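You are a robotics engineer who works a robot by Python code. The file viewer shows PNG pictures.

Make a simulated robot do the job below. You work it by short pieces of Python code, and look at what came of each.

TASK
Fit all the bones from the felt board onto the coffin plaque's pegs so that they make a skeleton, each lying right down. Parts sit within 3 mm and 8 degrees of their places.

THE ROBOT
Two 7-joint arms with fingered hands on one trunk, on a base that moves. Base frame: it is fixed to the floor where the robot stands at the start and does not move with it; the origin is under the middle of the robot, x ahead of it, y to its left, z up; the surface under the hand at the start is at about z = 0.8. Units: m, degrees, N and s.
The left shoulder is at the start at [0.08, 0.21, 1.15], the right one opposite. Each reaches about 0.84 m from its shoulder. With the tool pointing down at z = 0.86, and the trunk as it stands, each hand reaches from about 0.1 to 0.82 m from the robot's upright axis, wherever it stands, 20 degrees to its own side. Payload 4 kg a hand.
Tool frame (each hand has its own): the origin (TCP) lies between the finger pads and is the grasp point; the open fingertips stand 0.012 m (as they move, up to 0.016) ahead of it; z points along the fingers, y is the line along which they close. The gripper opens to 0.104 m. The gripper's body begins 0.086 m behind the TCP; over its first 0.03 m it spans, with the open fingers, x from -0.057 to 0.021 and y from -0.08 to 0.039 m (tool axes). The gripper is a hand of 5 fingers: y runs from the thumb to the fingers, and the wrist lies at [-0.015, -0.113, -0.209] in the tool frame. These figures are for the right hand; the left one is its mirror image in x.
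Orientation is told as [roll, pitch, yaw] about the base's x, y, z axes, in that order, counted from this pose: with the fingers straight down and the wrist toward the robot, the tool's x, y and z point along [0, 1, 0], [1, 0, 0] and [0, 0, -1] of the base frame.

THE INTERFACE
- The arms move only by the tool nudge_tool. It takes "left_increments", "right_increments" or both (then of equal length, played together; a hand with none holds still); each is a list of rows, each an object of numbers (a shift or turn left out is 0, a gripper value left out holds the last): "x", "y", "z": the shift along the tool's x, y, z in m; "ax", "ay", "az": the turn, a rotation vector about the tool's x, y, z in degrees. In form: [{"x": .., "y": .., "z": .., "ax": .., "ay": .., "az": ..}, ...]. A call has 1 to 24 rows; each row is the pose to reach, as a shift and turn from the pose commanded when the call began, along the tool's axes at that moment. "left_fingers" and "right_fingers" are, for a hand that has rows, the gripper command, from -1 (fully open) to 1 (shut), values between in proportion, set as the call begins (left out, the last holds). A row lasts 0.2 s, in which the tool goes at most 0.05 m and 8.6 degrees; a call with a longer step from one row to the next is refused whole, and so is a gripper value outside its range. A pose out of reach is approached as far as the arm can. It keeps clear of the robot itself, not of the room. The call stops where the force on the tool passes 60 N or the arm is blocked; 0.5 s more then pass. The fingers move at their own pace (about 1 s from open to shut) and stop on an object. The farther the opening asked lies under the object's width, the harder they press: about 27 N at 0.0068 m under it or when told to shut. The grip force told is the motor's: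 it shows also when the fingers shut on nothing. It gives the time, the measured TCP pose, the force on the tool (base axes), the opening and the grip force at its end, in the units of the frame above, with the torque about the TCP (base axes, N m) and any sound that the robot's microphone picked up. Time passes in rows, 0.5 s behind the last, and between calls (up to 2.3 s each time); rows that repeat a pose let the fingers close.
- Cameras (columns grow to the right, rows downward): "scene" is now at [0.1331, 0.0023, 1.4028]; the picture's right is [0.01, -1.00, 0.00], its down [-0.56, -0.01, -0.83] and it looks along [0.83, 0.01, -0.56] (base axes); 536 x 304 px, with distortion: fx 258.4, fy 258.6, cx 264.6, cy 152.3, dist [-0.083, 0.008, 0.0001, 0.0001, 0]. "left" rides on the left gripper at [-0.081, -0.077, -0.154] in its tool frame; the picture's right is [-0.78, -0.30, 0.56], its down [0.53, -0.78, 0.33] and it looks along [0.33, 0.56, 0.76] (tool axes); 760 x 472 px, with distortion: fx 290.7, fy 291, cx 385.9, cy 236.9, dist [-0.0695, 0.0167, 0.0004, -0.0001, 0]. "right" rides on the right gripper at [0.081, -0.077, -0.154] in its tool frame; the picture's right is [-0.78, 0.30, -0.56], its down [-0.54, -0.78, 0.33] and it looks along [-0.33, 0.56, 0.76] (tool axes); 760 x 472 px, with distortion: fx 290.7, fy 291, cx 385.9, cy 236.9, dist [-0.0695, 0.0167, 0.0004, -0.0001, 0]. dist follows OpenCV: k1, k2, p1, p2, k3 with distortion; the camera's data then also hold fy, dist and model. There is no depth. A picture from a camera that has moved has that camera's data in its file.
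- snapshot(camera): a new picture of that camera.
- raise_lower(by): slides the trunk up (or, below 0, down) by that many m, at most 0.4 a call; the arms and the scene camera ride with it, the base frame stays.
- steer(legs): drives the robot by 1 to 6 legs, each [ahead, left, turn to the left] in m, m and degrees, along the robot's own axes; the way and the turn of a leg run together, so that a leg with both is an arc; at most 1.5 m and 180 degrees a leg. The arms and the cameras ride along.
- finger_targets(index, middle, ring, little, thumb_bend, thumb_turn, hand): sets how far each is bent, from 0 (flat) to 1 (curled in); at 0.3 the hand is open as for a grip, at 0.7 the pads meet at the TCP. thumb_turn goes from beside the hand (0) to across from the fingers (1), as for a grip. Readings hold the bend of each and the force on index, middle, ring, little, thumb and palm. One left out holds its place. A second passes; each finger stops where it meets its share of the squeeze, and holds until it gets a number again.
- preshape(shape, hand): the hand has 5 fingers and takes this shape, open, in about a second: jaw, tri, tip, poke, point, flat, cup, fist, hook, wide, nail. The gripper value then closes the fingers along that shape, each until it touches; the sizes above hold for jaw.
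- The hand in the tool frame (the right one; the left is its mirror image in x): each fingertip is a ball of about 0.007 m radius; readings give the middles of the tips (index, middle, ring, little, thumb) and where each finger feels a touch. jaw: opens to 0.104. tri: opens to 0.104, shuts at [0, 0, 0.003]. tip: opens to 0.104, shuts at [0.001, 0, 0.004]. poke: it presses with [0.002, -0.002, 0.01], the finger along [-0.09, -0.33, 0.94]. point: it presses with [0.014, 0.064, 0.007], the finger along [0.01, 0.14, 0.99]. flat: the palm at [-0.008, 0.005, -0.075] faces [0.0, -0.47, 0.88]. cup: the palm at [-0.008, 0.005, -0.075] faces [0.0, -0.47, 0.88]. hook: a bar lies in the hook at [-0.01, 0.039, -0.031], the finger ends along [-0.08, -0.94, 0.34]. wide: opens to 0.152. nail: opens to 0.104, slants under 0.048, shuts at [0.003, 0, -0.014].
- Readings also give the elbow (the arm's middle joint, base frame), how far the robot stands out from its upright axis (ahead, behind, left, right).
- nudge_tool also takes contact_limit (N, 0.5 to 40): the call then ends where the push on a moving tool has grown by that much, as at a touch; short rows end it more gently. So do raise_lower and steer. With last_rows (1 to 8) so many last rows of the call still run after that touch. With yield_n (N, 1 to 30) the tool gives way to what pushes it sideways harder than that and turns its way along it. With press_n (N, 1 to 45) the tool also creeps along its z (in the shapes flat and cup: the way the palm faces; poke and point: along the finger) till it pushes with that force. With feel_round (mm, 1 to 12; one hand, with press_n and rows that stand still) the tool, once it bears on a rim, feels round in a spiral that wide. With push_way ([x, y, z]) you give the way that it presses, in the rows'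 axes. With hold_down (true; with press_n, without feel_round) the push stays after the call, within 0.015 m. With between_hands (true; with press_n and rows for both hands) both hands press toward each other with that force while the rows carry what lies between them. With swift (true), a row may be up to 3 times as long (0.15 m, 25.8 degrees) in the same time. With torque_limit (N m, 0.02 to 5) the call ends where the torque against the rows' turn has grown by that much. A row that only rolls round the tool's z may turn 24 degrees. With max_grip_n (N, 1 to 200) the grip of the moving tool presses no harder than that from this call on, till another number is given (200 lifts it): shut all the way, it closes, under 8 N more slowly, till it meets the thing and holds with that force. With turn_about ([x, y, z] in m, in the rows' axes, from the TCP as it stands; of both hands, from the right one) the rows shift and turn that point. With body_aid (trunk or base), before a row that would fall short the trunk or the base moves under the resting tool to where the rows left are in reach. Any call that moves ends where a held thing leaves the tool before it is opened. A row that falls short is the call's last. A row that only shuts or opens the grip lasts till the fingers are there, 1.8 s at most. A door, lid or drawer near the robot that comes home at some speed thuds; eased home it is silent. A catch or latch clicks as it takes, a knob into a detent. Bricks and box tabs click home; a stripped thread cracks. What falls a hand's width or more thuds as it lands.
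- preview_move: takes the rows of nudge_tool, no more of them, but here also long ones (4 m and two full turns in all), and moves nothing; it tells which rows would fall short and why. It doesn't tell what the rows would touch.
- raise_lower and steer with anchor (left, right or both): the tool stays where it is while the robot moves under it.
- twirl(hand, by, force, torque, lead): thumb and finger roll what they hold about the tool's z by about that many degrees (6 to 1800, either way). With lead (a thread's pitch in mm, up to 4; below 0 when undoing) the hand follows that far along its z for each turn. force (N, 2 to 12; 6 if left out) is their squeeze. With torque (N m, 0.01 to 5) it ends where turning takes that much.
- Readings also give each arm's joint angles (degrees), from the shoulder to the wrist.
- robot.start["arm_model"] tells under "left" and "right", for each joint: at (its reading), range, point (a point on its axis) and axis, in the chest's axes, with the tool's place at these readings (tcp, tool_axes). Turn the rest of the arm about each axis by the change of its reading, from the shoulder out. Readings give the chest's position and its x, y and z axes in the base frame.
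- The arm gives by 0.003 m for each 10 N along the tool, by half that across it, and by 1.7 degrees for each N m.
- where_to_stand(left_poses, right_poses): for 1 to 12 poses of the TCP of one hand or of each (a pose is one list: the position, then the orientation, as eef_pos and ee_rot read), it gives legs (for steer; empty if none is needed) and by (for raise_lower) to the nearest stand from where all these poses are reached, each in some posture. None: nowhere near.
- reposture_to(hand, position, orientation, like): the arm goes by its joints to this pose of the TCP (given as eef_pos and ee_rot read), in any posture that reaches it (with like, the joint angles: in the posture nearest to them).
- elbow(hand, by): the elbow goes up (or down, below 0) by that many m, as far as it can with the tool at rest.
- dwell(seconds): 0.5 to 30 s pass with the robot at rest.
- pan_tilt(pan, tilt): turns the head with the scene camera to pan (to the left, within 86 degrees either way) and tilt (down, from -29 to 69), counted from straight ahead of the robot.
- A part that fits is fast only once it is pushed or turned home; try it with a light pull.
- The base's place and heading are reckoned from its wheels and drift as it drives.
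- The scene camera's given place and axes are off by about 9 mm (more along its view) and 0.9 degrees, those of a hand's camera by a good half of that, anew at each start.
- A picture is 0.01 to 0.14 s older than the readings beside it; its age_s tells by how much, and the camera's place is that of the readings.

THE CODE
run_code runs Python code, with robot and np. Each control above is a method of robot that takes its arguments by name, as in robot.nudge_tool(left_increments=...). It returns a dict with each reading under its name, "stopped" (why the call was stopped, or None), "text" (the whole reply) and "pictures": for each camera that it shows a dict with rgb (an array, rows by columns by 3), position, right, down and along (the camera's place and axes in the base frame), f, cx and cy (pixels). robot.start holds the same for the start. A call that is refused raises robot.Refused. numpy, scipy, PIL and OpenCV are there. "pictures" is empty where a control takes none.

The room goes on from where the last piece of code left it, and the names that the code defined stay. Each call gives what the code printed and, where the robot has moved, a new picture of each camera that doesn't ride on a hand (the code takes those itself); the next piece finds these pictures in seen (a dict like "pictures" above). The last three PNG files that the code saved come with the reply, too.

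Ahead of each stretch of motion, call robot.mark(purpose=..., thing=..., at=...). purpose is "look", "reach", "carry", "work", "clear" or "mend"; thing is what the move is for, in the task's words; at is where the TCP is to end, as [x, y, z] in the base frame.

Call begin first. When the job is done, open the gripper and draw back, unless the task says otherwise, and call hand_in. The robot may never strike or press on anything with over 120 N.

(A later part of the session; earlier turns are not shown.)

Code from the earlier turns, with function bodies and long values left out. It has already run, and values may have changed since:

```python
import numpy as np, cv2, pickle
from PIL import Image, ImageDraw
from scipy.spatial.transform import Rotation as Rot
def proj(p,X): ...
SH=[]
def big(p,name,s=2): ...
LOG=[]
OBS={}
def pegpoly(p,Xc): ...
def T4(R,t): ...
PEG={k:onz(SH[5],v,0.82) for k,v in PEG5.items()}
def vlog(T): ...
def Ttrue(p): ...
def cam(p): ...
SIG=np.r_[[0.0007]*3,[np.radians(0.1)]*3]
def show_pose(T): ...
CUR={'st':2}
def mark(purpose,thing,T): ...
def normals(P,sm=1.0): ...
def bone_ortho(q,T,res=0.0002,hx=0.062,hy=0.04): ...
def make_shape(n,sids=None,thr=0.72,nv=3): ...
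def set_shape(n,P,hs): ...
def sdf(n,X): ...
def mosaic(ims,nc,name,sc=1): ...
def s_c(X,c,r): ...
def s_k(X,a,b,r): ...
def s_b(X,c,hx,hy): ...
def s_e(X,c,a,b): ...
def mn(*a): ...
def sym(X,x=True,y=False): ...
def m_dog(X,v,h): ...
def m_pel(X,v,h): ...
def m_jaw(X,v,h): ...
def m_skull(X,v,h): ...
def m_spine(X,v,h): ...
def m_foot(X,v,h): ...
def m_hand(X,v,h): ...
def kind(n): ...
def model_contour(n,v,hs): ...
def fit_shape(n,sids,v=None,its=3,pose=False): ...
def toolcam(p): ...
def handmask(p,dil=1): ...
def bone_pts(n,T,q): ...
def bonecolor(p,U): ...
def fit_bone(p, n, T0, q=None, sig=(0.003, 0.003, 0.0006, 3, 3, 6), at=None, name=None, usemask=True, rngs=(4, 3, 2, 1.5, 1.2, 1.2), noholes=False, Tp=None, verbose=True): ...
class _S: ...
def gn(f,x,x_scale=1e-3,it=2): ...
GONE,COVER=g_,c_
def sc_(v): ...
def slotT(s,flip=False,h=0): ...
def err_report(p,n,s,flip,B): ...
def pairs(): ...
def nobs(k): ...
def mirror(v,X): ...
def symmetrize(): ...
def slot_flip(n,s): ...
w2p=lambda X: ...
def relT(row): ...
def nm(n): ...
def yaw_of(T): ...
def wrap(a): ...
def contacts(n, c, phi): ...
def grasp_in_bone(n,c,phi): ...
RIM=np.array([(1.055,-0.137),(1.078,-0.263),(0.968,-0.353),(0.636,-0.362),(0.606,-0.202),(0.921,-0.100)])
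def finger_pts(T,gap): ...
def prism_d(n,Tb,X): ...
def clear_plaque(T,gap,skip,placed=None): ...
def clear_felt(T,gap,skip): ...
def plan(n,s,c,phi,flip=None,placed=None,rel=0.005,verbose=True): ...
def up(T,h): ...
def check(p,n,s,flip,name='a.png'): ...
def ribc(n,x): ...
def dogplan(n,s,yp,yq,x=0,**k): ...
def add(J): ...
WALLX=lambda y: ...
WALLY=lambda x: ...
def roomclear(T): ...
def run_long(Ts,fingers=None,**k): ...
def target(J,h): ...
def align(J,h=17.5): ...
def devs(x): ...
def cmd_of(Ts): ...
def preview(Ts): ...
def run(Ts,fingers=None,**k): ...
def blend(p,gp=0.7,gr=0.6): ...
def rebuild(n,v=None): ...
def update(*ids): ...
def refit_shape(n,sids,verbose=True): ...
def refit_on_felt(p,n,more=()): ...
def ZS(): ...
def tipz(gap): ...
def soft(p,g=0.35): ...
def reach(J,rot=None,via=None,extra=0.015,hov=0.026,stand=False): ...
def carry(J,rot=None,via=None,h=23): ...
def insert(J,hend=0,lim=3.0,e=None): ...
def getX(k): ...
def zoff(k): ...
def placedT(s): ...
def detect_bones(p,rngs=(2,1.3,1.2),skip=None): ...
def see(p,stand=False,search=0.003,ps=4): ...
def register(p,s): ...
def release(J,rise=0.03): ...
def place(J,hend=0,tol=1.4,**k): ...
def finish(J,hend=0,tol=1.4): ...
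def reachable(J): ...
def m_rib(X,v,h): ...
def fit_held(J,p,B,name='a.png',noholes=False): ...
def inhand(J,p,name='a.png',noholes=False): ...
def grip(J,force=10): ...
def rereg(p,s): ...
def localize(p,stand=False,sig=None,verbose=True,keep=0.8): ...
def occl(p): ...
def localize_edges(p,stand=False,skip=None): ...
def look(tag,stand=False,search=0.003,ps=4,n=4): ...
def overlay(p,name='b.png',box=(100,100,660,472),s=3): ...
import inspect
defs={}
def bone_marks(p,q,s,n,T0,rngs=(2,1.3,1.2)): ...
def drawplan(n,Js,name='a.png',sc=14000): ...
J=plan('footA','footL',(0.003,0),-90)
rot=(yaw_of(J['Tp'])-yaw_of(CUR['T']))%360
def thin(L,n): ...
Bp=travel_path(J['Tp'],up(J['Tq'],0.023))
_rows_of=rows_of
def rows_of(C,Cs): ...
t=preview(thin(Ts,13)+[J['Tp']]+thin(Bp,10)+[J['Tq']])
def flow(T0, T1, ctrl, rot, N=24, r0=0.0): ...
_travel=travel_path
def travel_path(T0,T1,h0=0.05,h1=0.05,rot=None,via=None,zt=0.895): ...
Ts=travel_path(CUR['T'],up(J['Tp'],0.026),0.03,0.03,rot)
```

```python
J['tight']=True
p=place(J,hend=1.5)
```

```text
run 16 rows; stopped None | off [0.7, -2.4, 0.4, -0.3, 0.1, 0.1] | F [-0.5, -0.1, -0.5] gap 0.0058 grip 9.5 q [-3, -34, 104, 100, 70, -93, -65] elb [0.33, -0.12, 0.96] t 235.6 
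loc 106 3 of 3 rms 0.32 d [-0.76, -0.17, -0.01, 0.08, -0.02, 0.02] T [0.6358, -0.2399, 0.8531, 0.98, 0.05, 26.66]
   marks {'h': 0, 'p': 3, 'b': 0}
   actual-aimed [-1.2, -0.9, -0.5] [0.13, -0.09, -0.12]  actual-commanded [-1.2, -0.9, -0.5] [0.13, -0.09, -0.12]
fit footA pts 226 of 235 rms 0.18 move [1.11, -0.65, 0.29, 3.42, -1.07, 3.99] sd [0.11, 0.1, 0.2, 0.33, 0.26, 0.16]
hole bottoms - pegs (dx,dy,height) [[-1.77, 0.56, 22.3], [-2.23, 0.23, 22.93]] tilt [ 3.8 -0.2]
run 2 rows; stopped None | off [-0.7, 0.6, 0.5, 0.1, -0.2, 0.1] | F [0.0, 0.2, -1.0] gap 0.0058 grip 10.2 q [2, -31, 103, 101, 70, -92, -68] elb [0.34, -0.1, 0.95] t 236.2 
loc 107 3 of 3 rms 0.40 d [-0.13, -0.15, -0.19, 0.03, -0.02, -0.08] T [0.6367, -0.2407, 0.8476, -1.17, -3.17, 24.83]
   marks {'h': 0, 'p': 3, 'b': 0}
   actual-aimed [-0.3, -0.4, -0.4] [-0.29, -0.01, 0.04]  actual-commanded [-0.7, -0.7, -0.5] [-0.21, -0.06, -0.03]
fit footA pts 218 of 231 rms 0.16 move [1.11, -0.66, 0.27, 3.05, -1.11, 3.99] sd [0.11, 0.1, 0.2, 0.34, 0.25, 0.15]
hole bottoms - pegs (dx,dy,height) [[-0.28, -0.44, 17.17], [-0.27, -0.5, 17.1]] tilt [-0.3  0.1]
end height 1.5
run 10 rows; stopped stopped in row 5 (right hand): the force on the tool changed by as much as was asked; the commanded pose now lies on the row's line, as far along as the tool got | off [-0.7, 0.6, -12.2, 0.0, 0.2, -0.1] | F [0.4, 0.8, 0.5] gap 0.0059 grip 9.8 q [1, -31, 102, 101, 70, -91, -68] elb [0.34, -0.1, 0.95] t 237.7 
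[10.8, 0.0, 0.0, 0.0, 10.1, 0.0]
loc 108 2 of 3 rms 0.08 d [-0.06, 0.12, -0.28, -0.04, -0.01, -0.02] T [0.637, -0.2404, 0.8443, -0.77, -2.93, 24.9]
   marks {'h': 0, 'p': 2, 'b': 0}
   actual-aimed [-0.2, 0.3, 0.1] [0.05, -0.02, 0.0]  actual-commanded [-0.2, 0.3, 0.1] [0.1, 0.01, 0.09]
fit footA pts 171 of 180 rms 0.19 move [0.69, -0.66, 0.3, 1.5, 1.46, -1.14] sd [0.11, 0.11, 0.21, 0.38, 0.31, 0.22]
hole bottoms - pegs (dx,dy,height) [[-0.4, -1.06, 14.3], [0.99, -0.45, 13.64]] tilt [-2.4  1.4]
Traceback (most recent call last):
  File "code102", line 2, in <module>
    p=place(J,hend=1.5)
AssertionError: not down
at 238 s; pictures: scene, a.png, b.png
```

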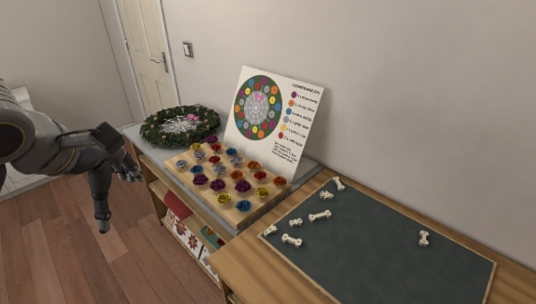

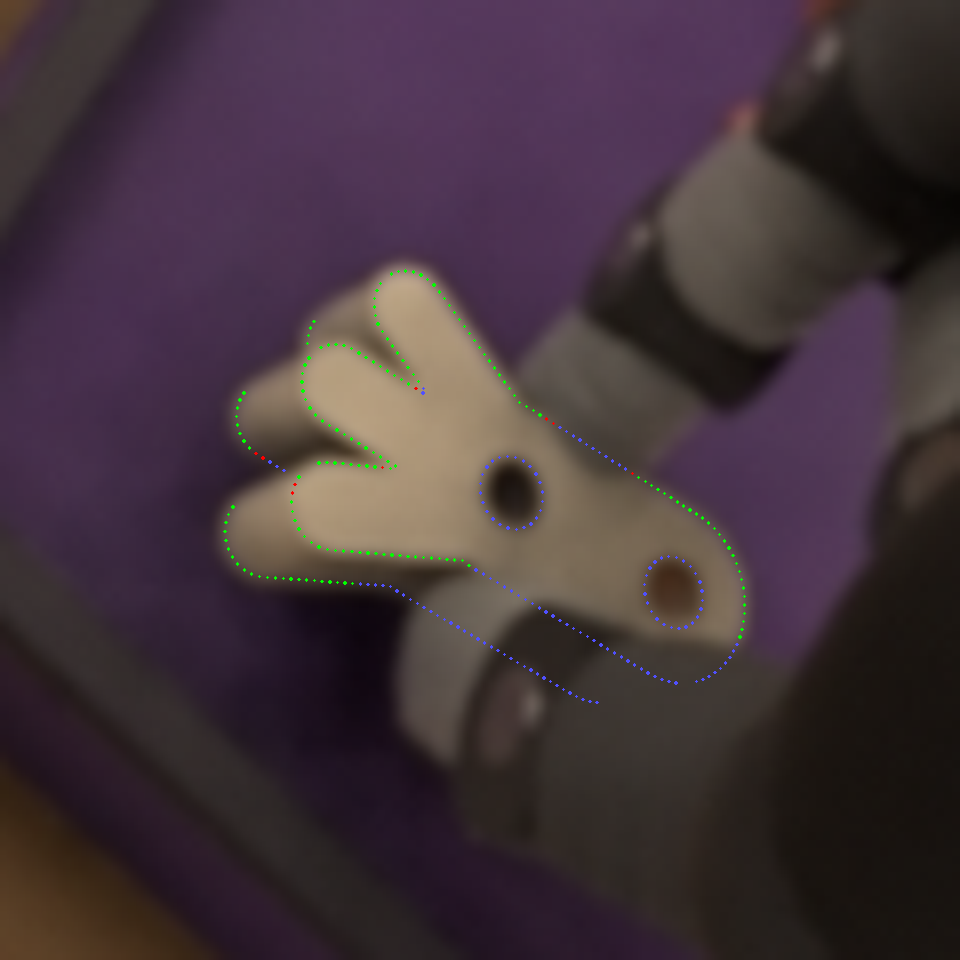

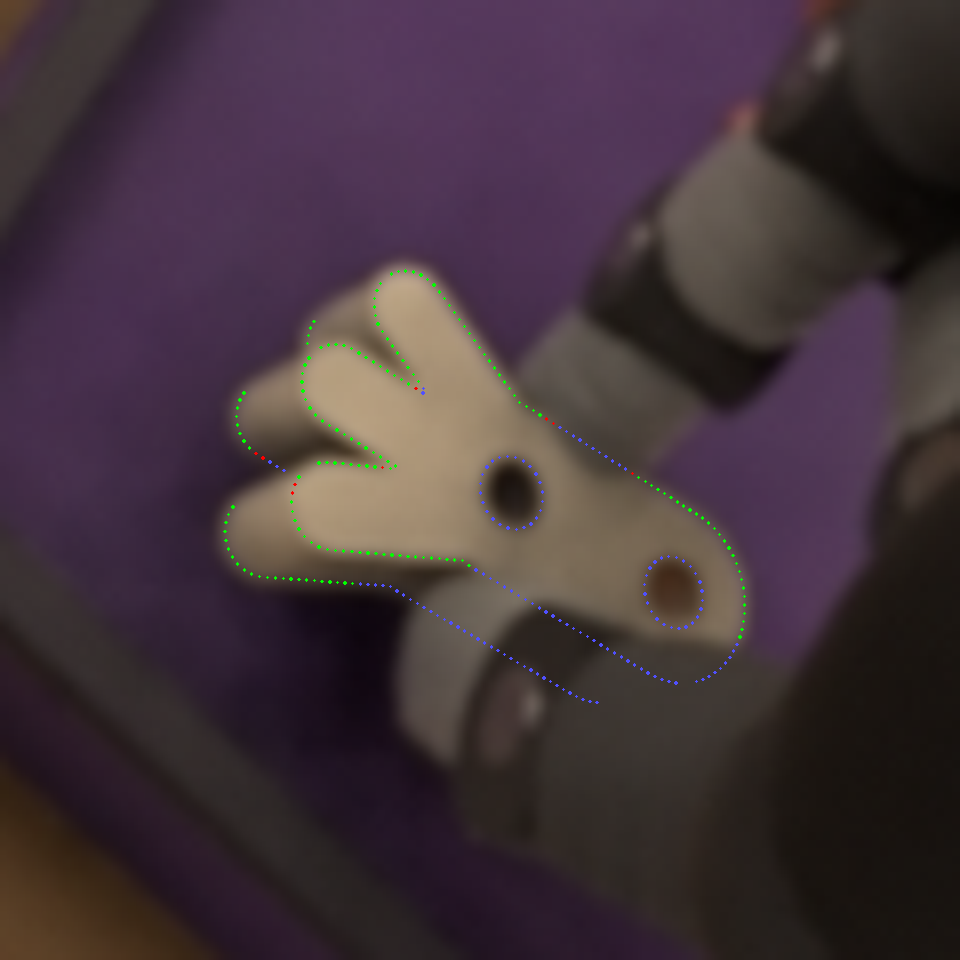

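```python
for l in LOG[-6:]:
    r=l[2]; print(r['clock'],r['right_fingertips'][0],r['right_fingertips'][4],r['right_touch'][0],r['right_touch'][4],r['right_ft_force'],r.get('right_ft_torque'))
for i in (106,107,108): print(i,{k:np.round(v-proj(cam(SH[i]),getX(k)),2).tolist() for k,v in OBS[i].items()})
for k in PEG:
    if k[0] in('footL','footR','shinL','femL','shinR'): print(k,np.round(PEG[k],4),[i for i in OBS if ('p',)+k in OBS[i]])
print(np.linalg.norm(PEG[('footL',0)]-PEG[('footL',1)]),np.linalg.norm(PEG[('footR',0)]-PEG[('footR',1)]))
big(SH[108],'a.png'); overlay(SH[106]) 
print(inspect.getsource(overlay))
```

```text
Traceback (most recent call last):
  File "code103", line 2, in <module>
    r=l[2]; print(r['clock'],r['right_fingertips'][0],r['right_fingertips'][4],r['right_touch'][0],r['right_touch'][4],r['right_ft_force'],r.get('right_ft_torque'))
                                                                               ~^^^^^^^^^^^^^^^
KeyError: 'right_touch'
at 238 s; pictures: none, as the robot has not moved
```

```python
for l in LOG[-6:]:
    r=l[2]; print(r['clock'],r['right_fingertips'][0],r['right_fingertips'][4],r.get('right_touch'),r['right_ft_force'],r.get('right_ft_torque'))
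for i in (106,107,108): print(i,{k:np.round(v-proj(cam(SH[i]),getX(k)),2).tolist() for k,v in OBS[i].items()})
for k in PEG:
    if k[0] in('footL','footR','shinL','femL','shinR'): print(k,np.round(PEG[k],4),[i for i in OBS if ('p',)+k in OBS[i]])
print(np.linalg.norm(PEG[('footL',0)]-PEG[('footL',1)]),np.linalg.norm(PEG[('footR',0)]-PEG[('footR',1)]))
big(SH[108],'b.png'); big(SH[106],'c.png')
```

```text
227.6 [-0.0003, 0.0225, 0.0046] [0.0, -0.0228, 0.0032] None [-0.9, 0.2, -0.6] None
228.8 [-0.0003, 0.0225, 0.0046] [0.0, -0.0228, 0.0032] None [0.2, 0.1, 0.3] None
230.7 [0.0011, 0.0096, 0.0042] [-0.0005, -0.0131, 0.0029] [[0.0014, 0.006, 0.0039], None, None, None, [0.0, -0.0079, 0.0032]] [-0.8, 0.5, 0.3] None
235.6 [0.0016, 0.0117, 0.0059] [0.0009, -0.0135, 0.0031] [[0.0013, 0.0074, 0.0052], None, None, None, [0.0009, -0.0067, 0.0032]] [-0.5, -0.1, -0.5] None
236.2 [0.0016, 0.0117, 0.0059] [0.0009, -0.0135, 0.0031] [[0.0026, 0.0073, 0.0049], None, None, None, [0.0011, -0.0073, 0.0028]] [0.0, 0.2, -1.0] None
237.7 [0.0012, 0.0106, 0.0049] [0.0009, -0.0135, 0.0031] [[0.0013, 0.0068, 0.0044], None, None, None, [0.0009, -0.007, 0.0029]] [0.4, 0.8, 0.5] None
106 {('p', 'humL', 0): [-0.09, -0.06]}
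107 {('p', 'humL', 0): [-0.05, 0.04], ('p', 'femL', 0): [0.67, -0.17]}
108 {('p', 'humL', 0): [-0.1, 0.03]}
('femL', 0) [ 0.7848 -0.2231  0.8263] [5, 2, 14, 15, 16, 17, 18, 19, 23, 24, 25, 26, 44, 45, 46, 47, 107]
('femL', 1) [ 0.7267 -0.2278  0.8263] [5, 2, 14, 15, 16, 17, 18, 19, 23, 24, 25, 26, 46]
('shinL', 0) [ 0.7049 -0.2317  0.8263] [5, 2, 14, 15, 16, 17, 18, 19, 23, 24, 25, 26, 30, 31, 32, 33]
('shinL', 1) [ 0.6641 -0.2415  0.8263] [5, 2, 14, 15, 16, 17, 18, 19, 23, 24, 25, 26, 30, 31, 33]
('footL', 0) [ 0.6421 -0.2496  0.8263] [5, 2, 14, 15, 16, 17, 18, 19, 23, 24, 26]
('footL', 1) [ 0.6339 -0.2346  0.8263] [5, 2, 14, 15, 16, 17, 18, 19, 33]
('footR', 0) [ 0.6521 -0.303   0.8263] [23, 24, 25, 26]
('footR', 1) [ 0.6498 -0.32    0.8263] [5, 2, 24, 25]
('shinR', 0) [ 0.7171 -0.2971  0.8263] [2]
('shinR', 1) [ 0.6754 -0.3027  0.8263] [2]
0.01709352203745933 0.017093522037459258
at 238 s; pictures: b.png, c.png
```

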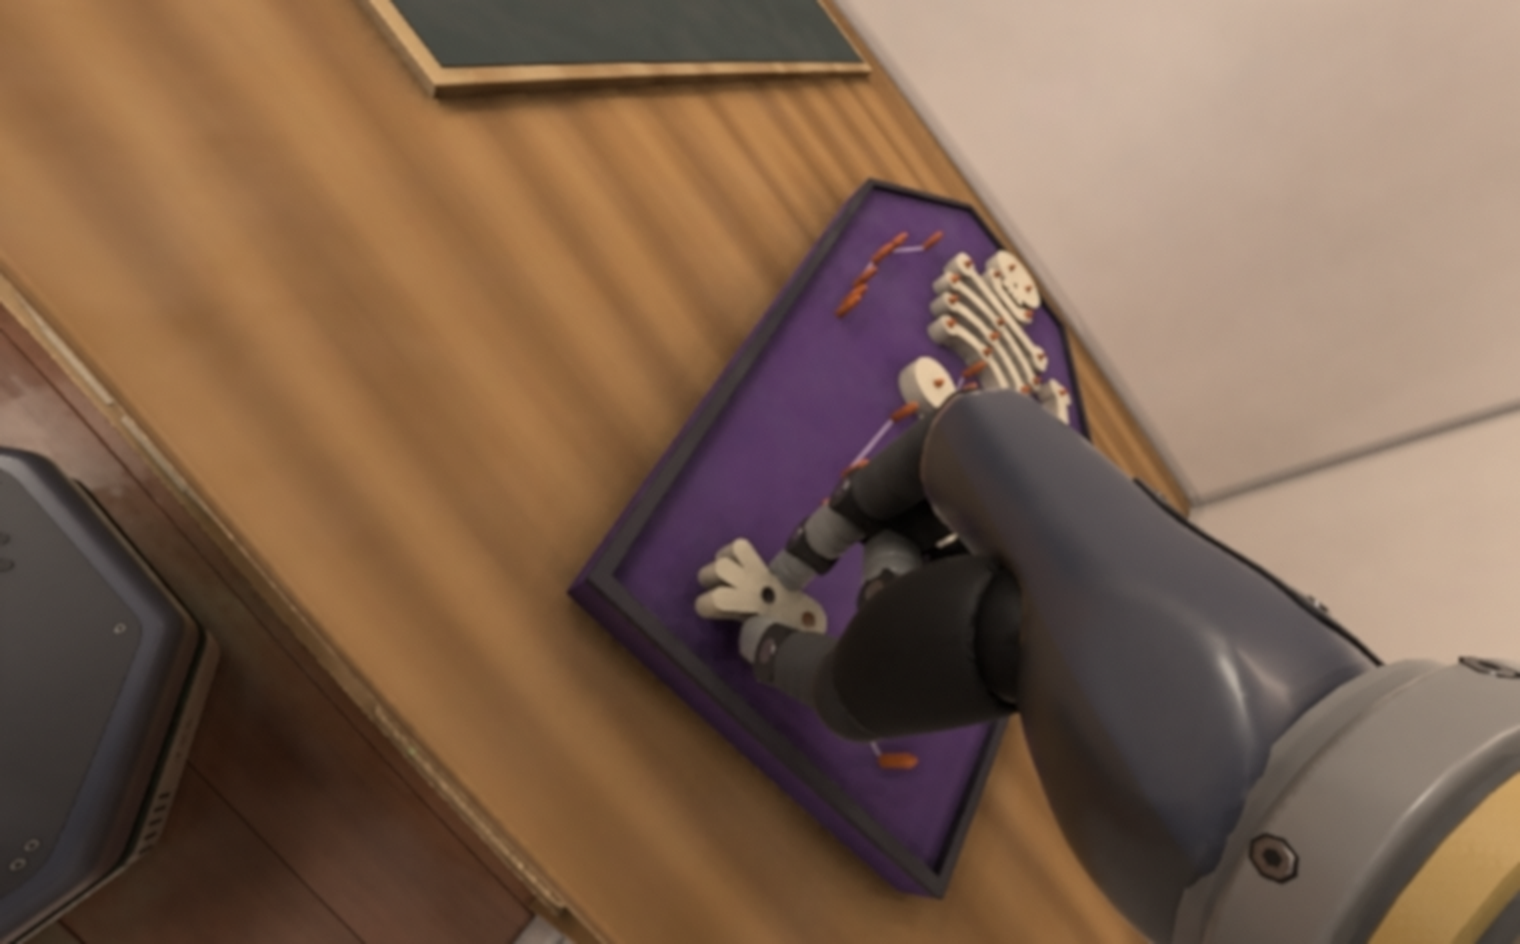

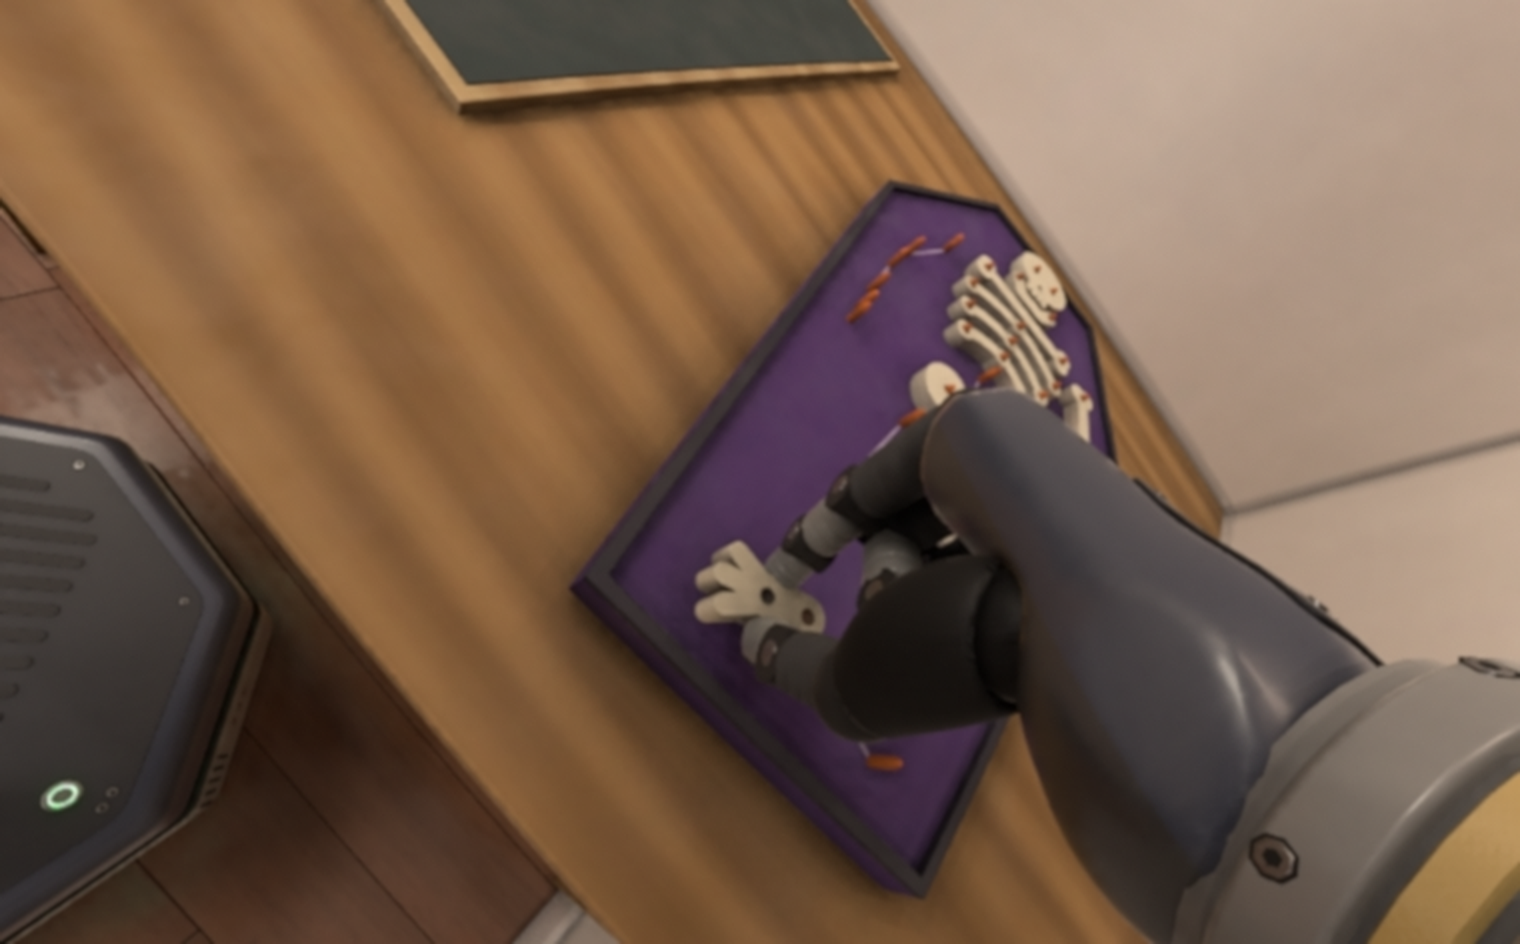

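```python
for i in sorted(SH):
    p=SH[i]
    if p['cam']!='right': print(i,p['cam'],p.get('tag')); continue
    q=cam(p); uv=proj(q,PEG[('footL',0)])
    if 0<uv[0]<760 and 0<uv[1]<472 and np.linalg.norm(q['position']-PEG[('footL',0)])<0.45 and (PEG[('footL',0)]-q['position'])@q['along']>0:
        print(i,p.get('tag'),p['st'],show_pose(Ttrue(p)),np.round(uv),round(np.linalg.norm(q['position']-PEG[('footL',0)]),3),len(OBS.get(i,{})))
print(np.round(RIM,4)); print(SIG)
print(defs['edge_search'][1]); print(defs['img_normals'][1]); print(defs['spl'][1]); print(defs['isamp'][1]); print(defs['handmask'][1]); print(defs['peg_refine'][1])
```

```text
Traceback (most recent call last):
  File "code105", line 1, in <module>
    for i in sorted(SH):
             ~~~~~~^^^^
TypeError: '<' not supported between instances of 'dict' and 'dict'
at 238 s; pictures: none, as the robot has not moved
```

```python
for i in range(len(SH)):
    p=SH[i]
    if p['cam']!='right': print(i,p['cam'],p.get('tag')); continue
    if 'st' not in p: continue
    q=cam(p); uv=proj(q,PEG[('footL',0)])
    if 0<uv[0]<760 and 0<uv[1]<472 and np.linalg.norm(q['position']-PEG[('footL',0)])<0.45 and (PEG[('footL',0)]-q['position'])@q['along']>0:
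        print(i,p.get('tag'),p['st'],show_pose(Ttrue(p)),np.round(uv),round(np.linalg.norm(q['position']-PEG[('footL',0)]),3),len(OBS.get(i,{})))
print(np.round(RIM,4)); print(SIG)
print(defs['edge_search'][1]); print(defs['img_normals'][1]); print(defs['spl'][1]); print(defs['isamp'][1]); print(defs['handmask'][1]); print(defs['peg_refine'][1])
```

```text
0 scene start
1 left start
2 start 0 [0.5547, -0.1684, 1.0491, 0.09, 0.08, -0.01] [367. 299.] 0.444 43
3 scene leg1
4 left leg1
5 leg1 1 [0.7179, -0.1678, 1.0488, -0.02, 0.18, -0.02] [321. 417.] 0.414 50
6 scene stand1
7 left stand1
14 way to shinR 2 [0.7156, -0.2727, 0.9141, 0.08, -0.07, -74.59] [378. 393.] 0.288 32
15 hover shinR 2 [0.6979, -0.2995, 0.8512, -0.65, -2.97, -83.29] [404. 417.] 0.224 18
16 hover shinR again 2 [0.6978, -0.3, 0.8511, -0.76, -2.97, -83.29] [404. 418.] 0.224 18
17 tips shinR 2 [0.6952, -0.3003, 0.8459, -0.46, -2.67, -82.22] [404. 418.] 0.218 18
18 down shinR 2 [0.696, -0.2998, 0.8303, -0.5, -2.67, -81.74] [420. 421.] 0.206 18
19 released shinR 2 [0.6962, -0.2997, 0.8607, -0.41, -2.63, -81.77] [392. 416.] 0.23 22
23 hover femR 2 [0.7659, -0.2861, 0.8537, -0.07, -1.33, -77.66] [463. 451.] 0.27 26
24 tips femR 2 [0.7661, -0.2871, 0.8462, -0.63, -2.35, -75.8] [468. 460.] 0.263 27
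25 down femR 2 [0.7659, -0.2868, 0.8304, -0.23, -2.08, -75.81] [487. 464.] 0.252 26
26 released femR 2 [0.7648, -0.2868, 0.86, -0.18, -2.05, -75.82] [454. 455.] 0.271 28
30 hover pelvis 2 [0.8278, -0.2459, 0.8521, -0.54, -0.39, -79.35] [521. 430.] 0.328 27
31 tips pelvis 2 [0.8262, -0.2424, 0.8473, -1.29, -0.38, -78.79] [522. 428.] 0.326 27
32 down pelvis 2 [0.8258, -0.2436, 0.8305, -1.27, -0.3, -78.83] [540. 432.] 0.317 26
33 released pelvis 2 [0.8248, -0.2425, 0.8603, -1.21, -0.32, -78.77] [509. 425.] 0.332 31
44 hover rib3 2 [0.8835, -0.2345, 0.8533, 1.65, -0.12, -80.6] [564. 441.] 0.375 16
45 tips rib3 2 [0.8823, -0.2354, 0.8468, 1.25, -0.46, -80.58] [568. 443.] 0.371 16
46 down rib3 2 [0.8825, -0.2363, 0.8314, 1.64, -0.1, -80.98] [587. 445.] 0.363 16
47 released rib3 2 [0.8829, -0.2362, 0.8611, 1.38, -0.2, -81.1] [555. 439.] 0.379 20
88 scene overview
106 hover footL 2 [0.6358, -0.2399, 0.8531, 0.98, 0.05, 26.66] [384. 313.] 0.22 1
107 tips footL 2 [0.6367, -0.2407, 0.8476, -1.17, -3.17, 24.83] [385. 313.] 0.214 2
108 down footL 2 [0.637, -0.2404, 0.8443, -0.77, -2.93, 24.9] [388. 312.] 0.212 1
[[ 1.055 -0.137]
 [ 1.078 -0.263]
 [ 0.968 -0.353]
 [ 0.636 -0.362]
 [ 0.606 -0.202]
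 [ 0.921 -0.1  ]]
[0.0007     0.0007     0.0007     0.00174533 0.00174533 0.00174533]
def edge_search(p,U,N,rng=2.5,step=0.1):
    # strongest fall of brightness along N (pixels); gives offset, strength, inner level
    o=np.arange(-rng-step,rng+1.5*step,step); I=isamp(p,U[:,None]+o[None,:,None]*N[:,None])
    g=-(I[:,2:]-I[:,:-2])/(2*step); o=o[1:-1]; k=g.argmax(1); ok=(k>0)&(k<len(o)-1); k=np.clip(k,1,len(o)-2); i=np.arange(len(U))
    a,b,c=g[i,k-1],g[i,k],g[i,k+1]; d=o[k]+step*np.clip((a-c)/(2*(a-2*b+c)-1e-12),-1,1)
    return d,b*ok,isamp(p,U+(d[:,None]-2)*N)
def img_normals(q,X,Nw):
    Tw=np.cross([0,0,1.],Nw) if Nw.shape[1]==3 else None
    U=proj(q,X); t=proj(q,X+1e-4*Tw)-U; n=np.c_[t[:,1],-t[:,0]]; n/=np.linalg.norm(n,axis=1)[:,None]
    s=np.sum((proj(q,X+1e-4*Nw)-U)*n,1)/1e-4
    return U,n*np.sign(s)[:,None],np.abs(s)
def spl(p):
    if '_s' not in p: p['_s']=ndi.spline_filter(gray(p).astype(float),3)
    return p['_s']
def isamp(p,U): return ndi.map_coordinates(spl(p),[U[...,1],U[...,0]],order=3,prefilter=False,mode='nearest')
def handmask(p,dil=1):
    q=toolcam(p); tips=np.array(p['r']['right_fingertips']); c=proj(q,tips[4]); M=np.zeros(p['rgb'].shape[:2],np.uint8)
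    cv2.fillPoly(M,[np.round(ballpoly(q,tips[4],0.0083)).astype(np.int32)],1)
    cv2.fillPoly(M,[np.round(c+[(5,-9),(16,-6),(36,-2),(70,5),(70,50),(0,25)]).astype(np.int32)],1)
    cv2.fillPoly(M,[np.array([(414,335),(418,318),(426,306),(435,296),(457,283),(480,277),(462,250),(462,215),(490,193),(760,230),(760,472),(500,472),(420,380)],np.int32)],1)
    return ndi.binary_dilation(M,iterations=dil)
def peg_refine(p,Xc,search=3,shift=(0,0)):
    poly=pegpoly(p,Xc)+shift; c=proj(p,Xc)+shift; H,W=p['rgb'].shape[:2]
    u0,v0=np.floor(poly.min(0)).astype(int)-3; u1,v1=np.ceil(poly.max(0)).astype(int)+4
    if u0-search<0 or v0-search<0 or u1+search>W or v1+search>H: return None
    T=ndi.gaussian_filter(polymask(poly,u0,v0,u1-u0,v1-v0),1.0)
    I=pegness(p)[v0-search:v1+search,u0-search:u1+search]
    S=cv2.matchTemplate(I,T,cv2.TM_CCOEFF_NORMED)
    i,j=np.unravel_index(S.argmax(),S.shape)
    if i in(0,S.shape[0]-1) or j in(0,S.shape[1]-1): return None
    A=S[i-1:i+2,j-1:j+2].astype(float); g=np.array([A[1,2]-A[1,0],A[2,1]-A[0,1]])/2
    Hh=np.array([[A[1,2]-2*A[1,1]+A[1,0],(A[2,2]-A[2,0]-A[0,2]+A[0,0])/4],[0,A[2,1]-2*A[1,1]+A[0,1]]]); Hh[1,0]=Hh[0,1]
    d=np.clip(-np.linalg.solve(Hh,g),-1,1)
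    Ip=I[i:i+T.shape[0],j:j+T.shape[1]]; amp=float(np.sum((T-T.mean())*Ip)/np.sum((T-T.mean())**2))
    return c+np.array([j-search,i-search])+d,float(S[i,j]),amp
at 238 s; pictures: none, as the robot has not moved
```

```python
def zoom(p,box,s=6,pts=(),gain=1.0):
    u0,v0,u1,v1=box; im=Image.fromarray(np.clip(p['rgb'][v0:v1,u0:u1]*gain,0,255).astype(np.uint8)).resize(((u1-u0)*s,(v1-v0)*s),Image.BICUBIC); a=np.array(im)
    for U,c in pts:
        for u in np.reshape(U,(-1,2)): cv2.circle(a,(int(round((u[0]-u0+0.5)*s)),int(round((u[1]-v0+0.5)*s))),1,c,-1)
    return a
def pegpts(p):
    q=cam(p); return [(pegpoly(q,X),(0,255,0)) for k,X in PEG.items() if k[0] not in COVER or k[0]=='footL']
Image.fromarray(zoom(SH[108],(270,180,520,460),5,pegpts(SH[108]),1.5)).save('a.png')
Image.fromarray(zoom(SH[14],(280,300,520,472),6,pegpts(SH[14]),1.5)).save('b.png')
Image.fromarray(zoom(SH[19],(280,300,520,472),6,pegpts(SH[19]),1.5)).save('c.png')
```

```text
at 238 s; pictures: a.png, b.png, c.png
```

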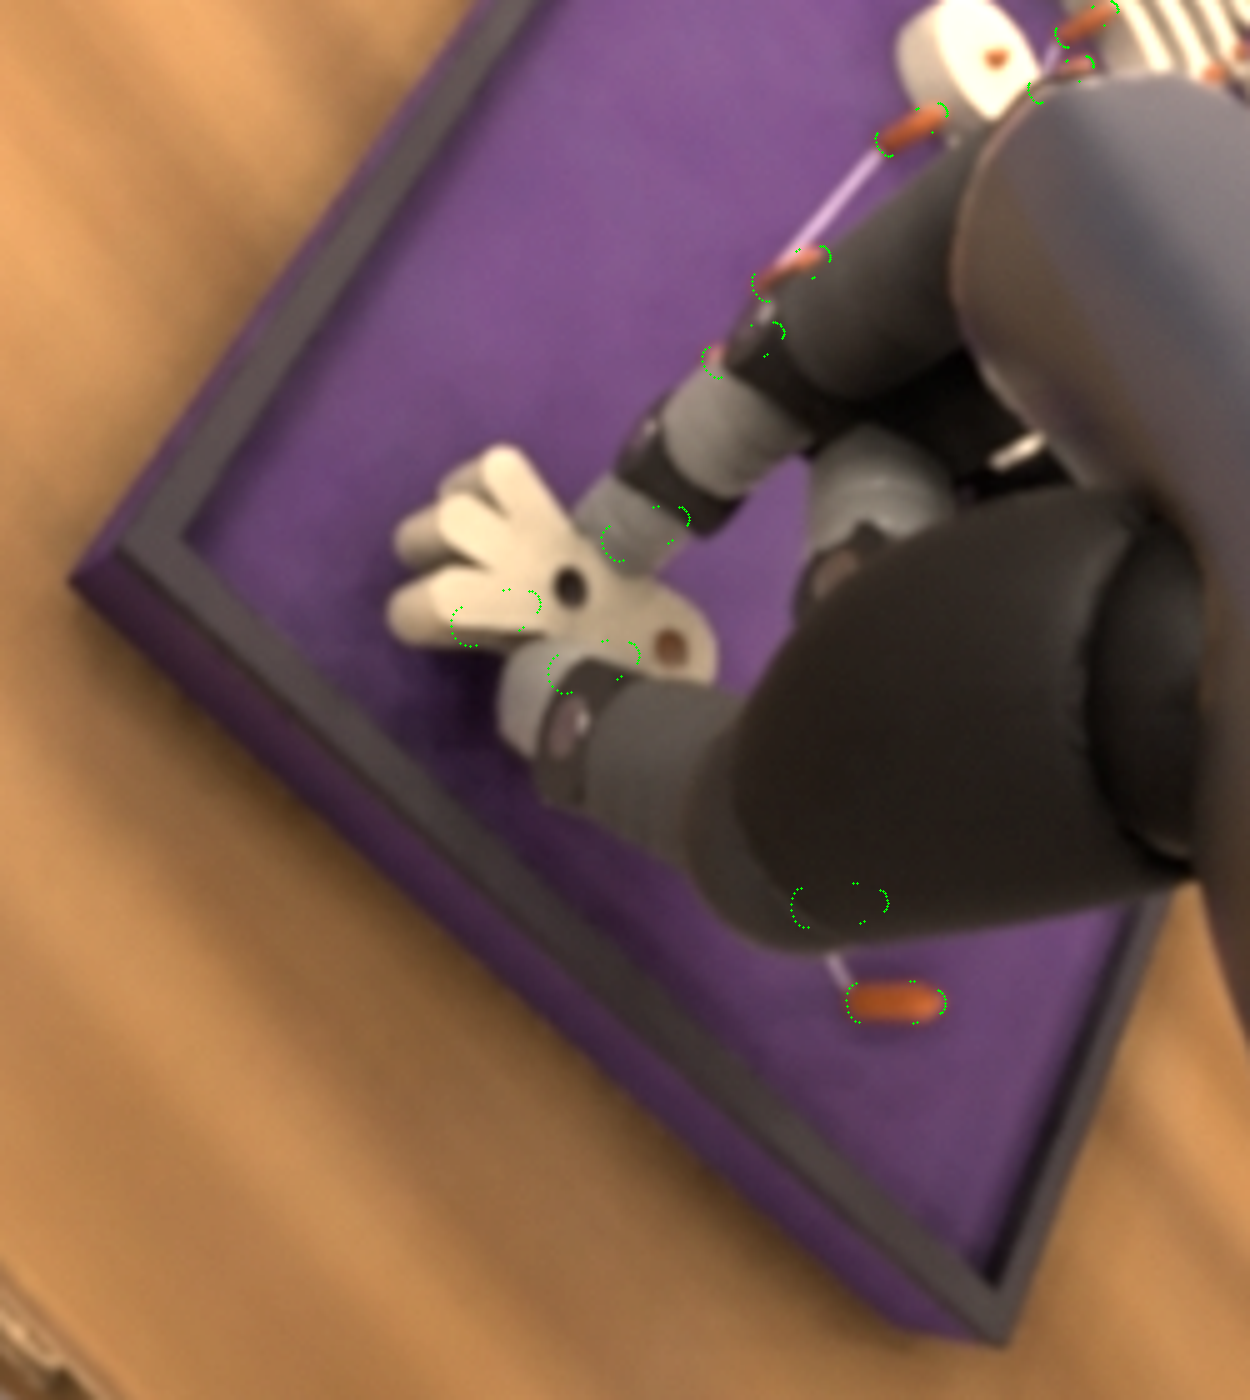

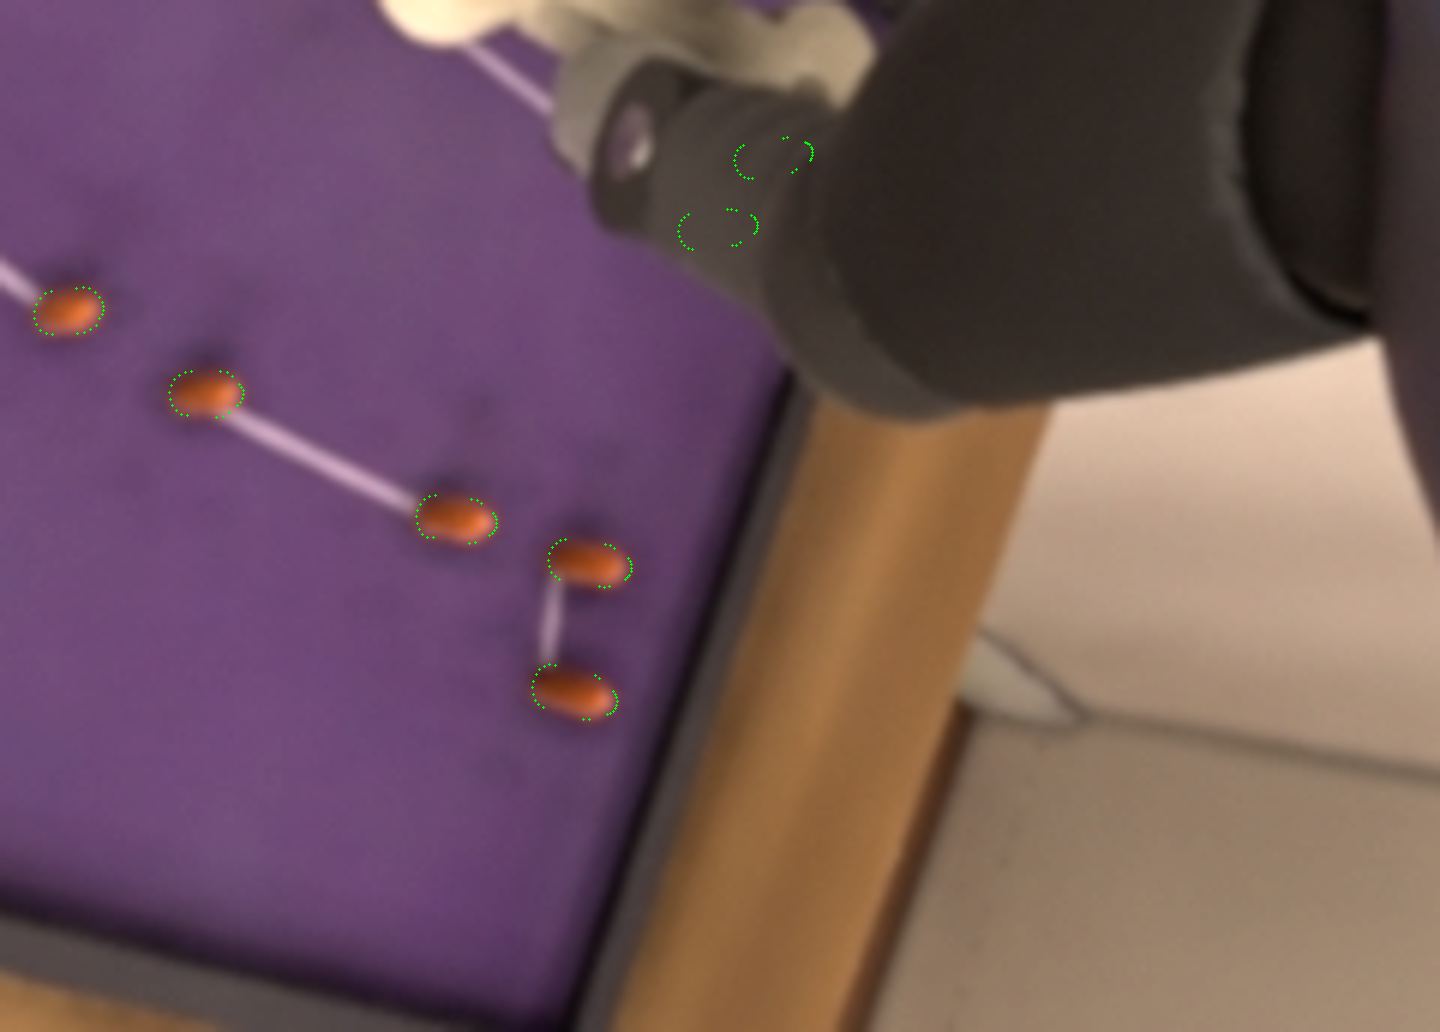

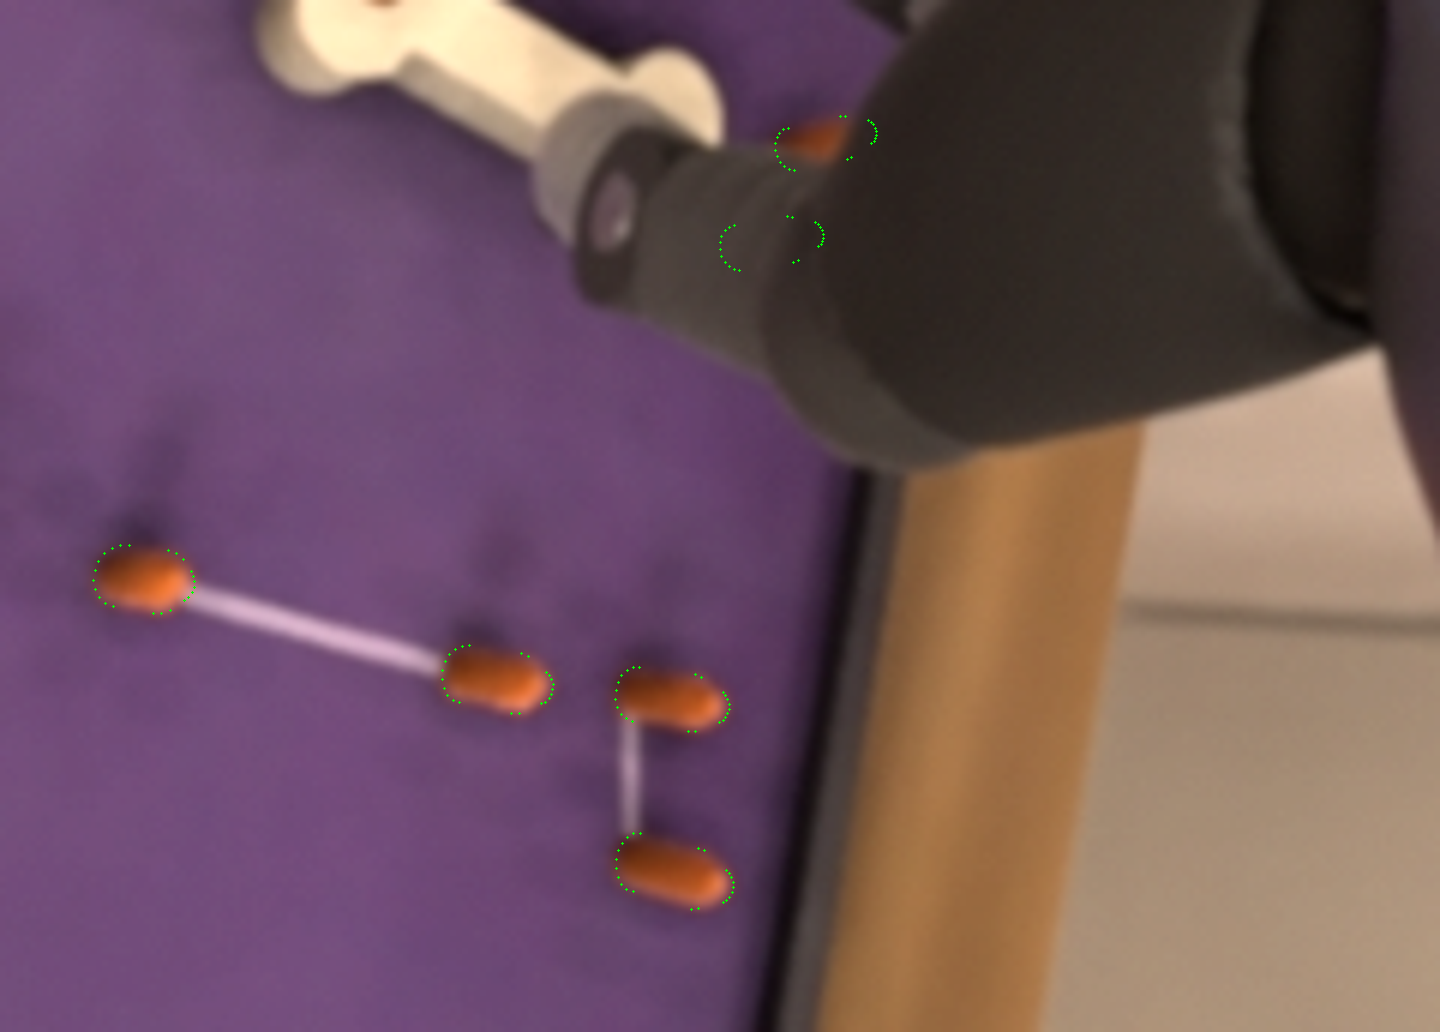

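```python
mark('mend',nm(J['n']),target(J,1.5))
hs=[14.8,14.4,13.2,11.6,9.6,7.4,5.2,3.3,2.0,1.5]
r=run([target(J,h) for h in hs],contact_limit=3); print(r['right_finger forces'],r['right_fingertips'][0],r['right_fingertips'][4])
p=look('down '+J['s']); e=inhand(J,p,noholes=True)
```

```text
run 10 rows; stopped None | off [-0.9, 0.6, -1.7, -0.1, 0.1, 0.1] | F [0.8, 1.2, -0.2] gap 0.0075 grip 9.5 q [-3, -34, 103, 96, 71, -92, -71] elb [0.34, -0.12, 0.96] t 240.2 
[11.6, 0.1, 0.0, 0.0, 10.0, 0.0] [0.0004, 0.011, 0.0041] [0.0001, -0.0127, 0.0025]
loc 109 2 of 2 rms 0.03 d [0.1, -0.88, 0.77, 0.04, 0.02, 0.03] T [0.6368, -0.2398, 0.8323, 1.61, -1.33, 29.71]
   marks {'h': 0, 'p': 2, 'b': 0}
   actual-aimed [-0.3, 0.2, 0.4] [0.1, 0.07, -0.16]  actual-commanded [-0.3, 0.2, 0.4] [0.19, 0.08, -0.08]
fit footA pts 146 of 155 rms 0.15 move [0.08, -0.63, 0.12, 0.84, 1.73, -0.72] sd [0.12, 0.12, 0.22, 0.43, 0.3, 0.2]
hole bottoms - pegs (dx,dy,height) [[0.1, -0.23, 1.71], [0.06, -0.31, 1.66]] tilt [-0.6 -0.2]
at 240 s; pictures: scene, a.png
```

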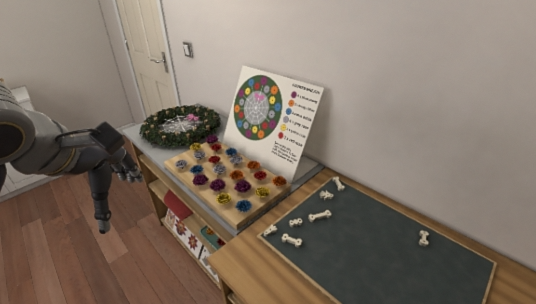

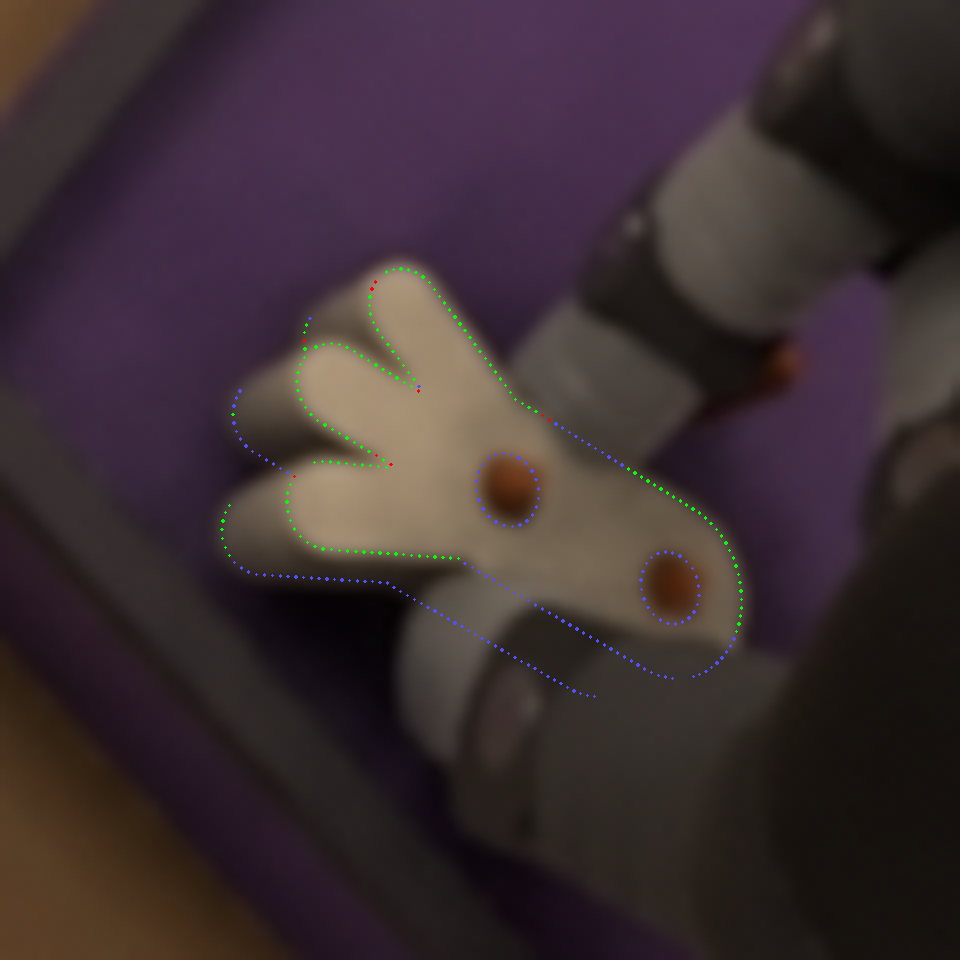

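```python
p=release(J)
```

```text
pinch middle off by 0.1
run 5 rows; stopped None | off [-0.2, 1.8, -1.4, -0.1, 0.0, -0.0] | F [0.7, -0.4, 0.5] gap 0.0222 grip 0.1 q [-5, -37, 105, 99, 74, -94, -66] elb [0.33, -0.13, 0.97] t 242.4 
loc 110 3 of 3 rms 0.11 d [-0.3, -0.43, 0.14, 0.07, -0.04, 0.04] T [0.6374, -0.2394, 0.8626, 1.53, -1.3, 29.69]
   marks {'h': 0, 'p': 3, 'b': 0}
   actual-aimed [0.5, 0.4, 0.5] [-0.04, 0.01, -0.09]  actual-commanded [0.4, 0.5, 0.6] [0.05, 0.05, -0.1]
fit footA pts 161 of 163 rms 0.15 move [-0.19, 0.23, 0.52, -0.38, -0.15, 0.42] sd [0.24, 0.35, 0.82, 0.73, 0.51, 0.25]
hole bottoms - pegs (dx,dy,height) [[-0.01, -0.16, 0.5], [-0.1, -0.27, 0.54]] tilt [-0.3 -0.3]
at 242 s; pictures: scene, a.png
```

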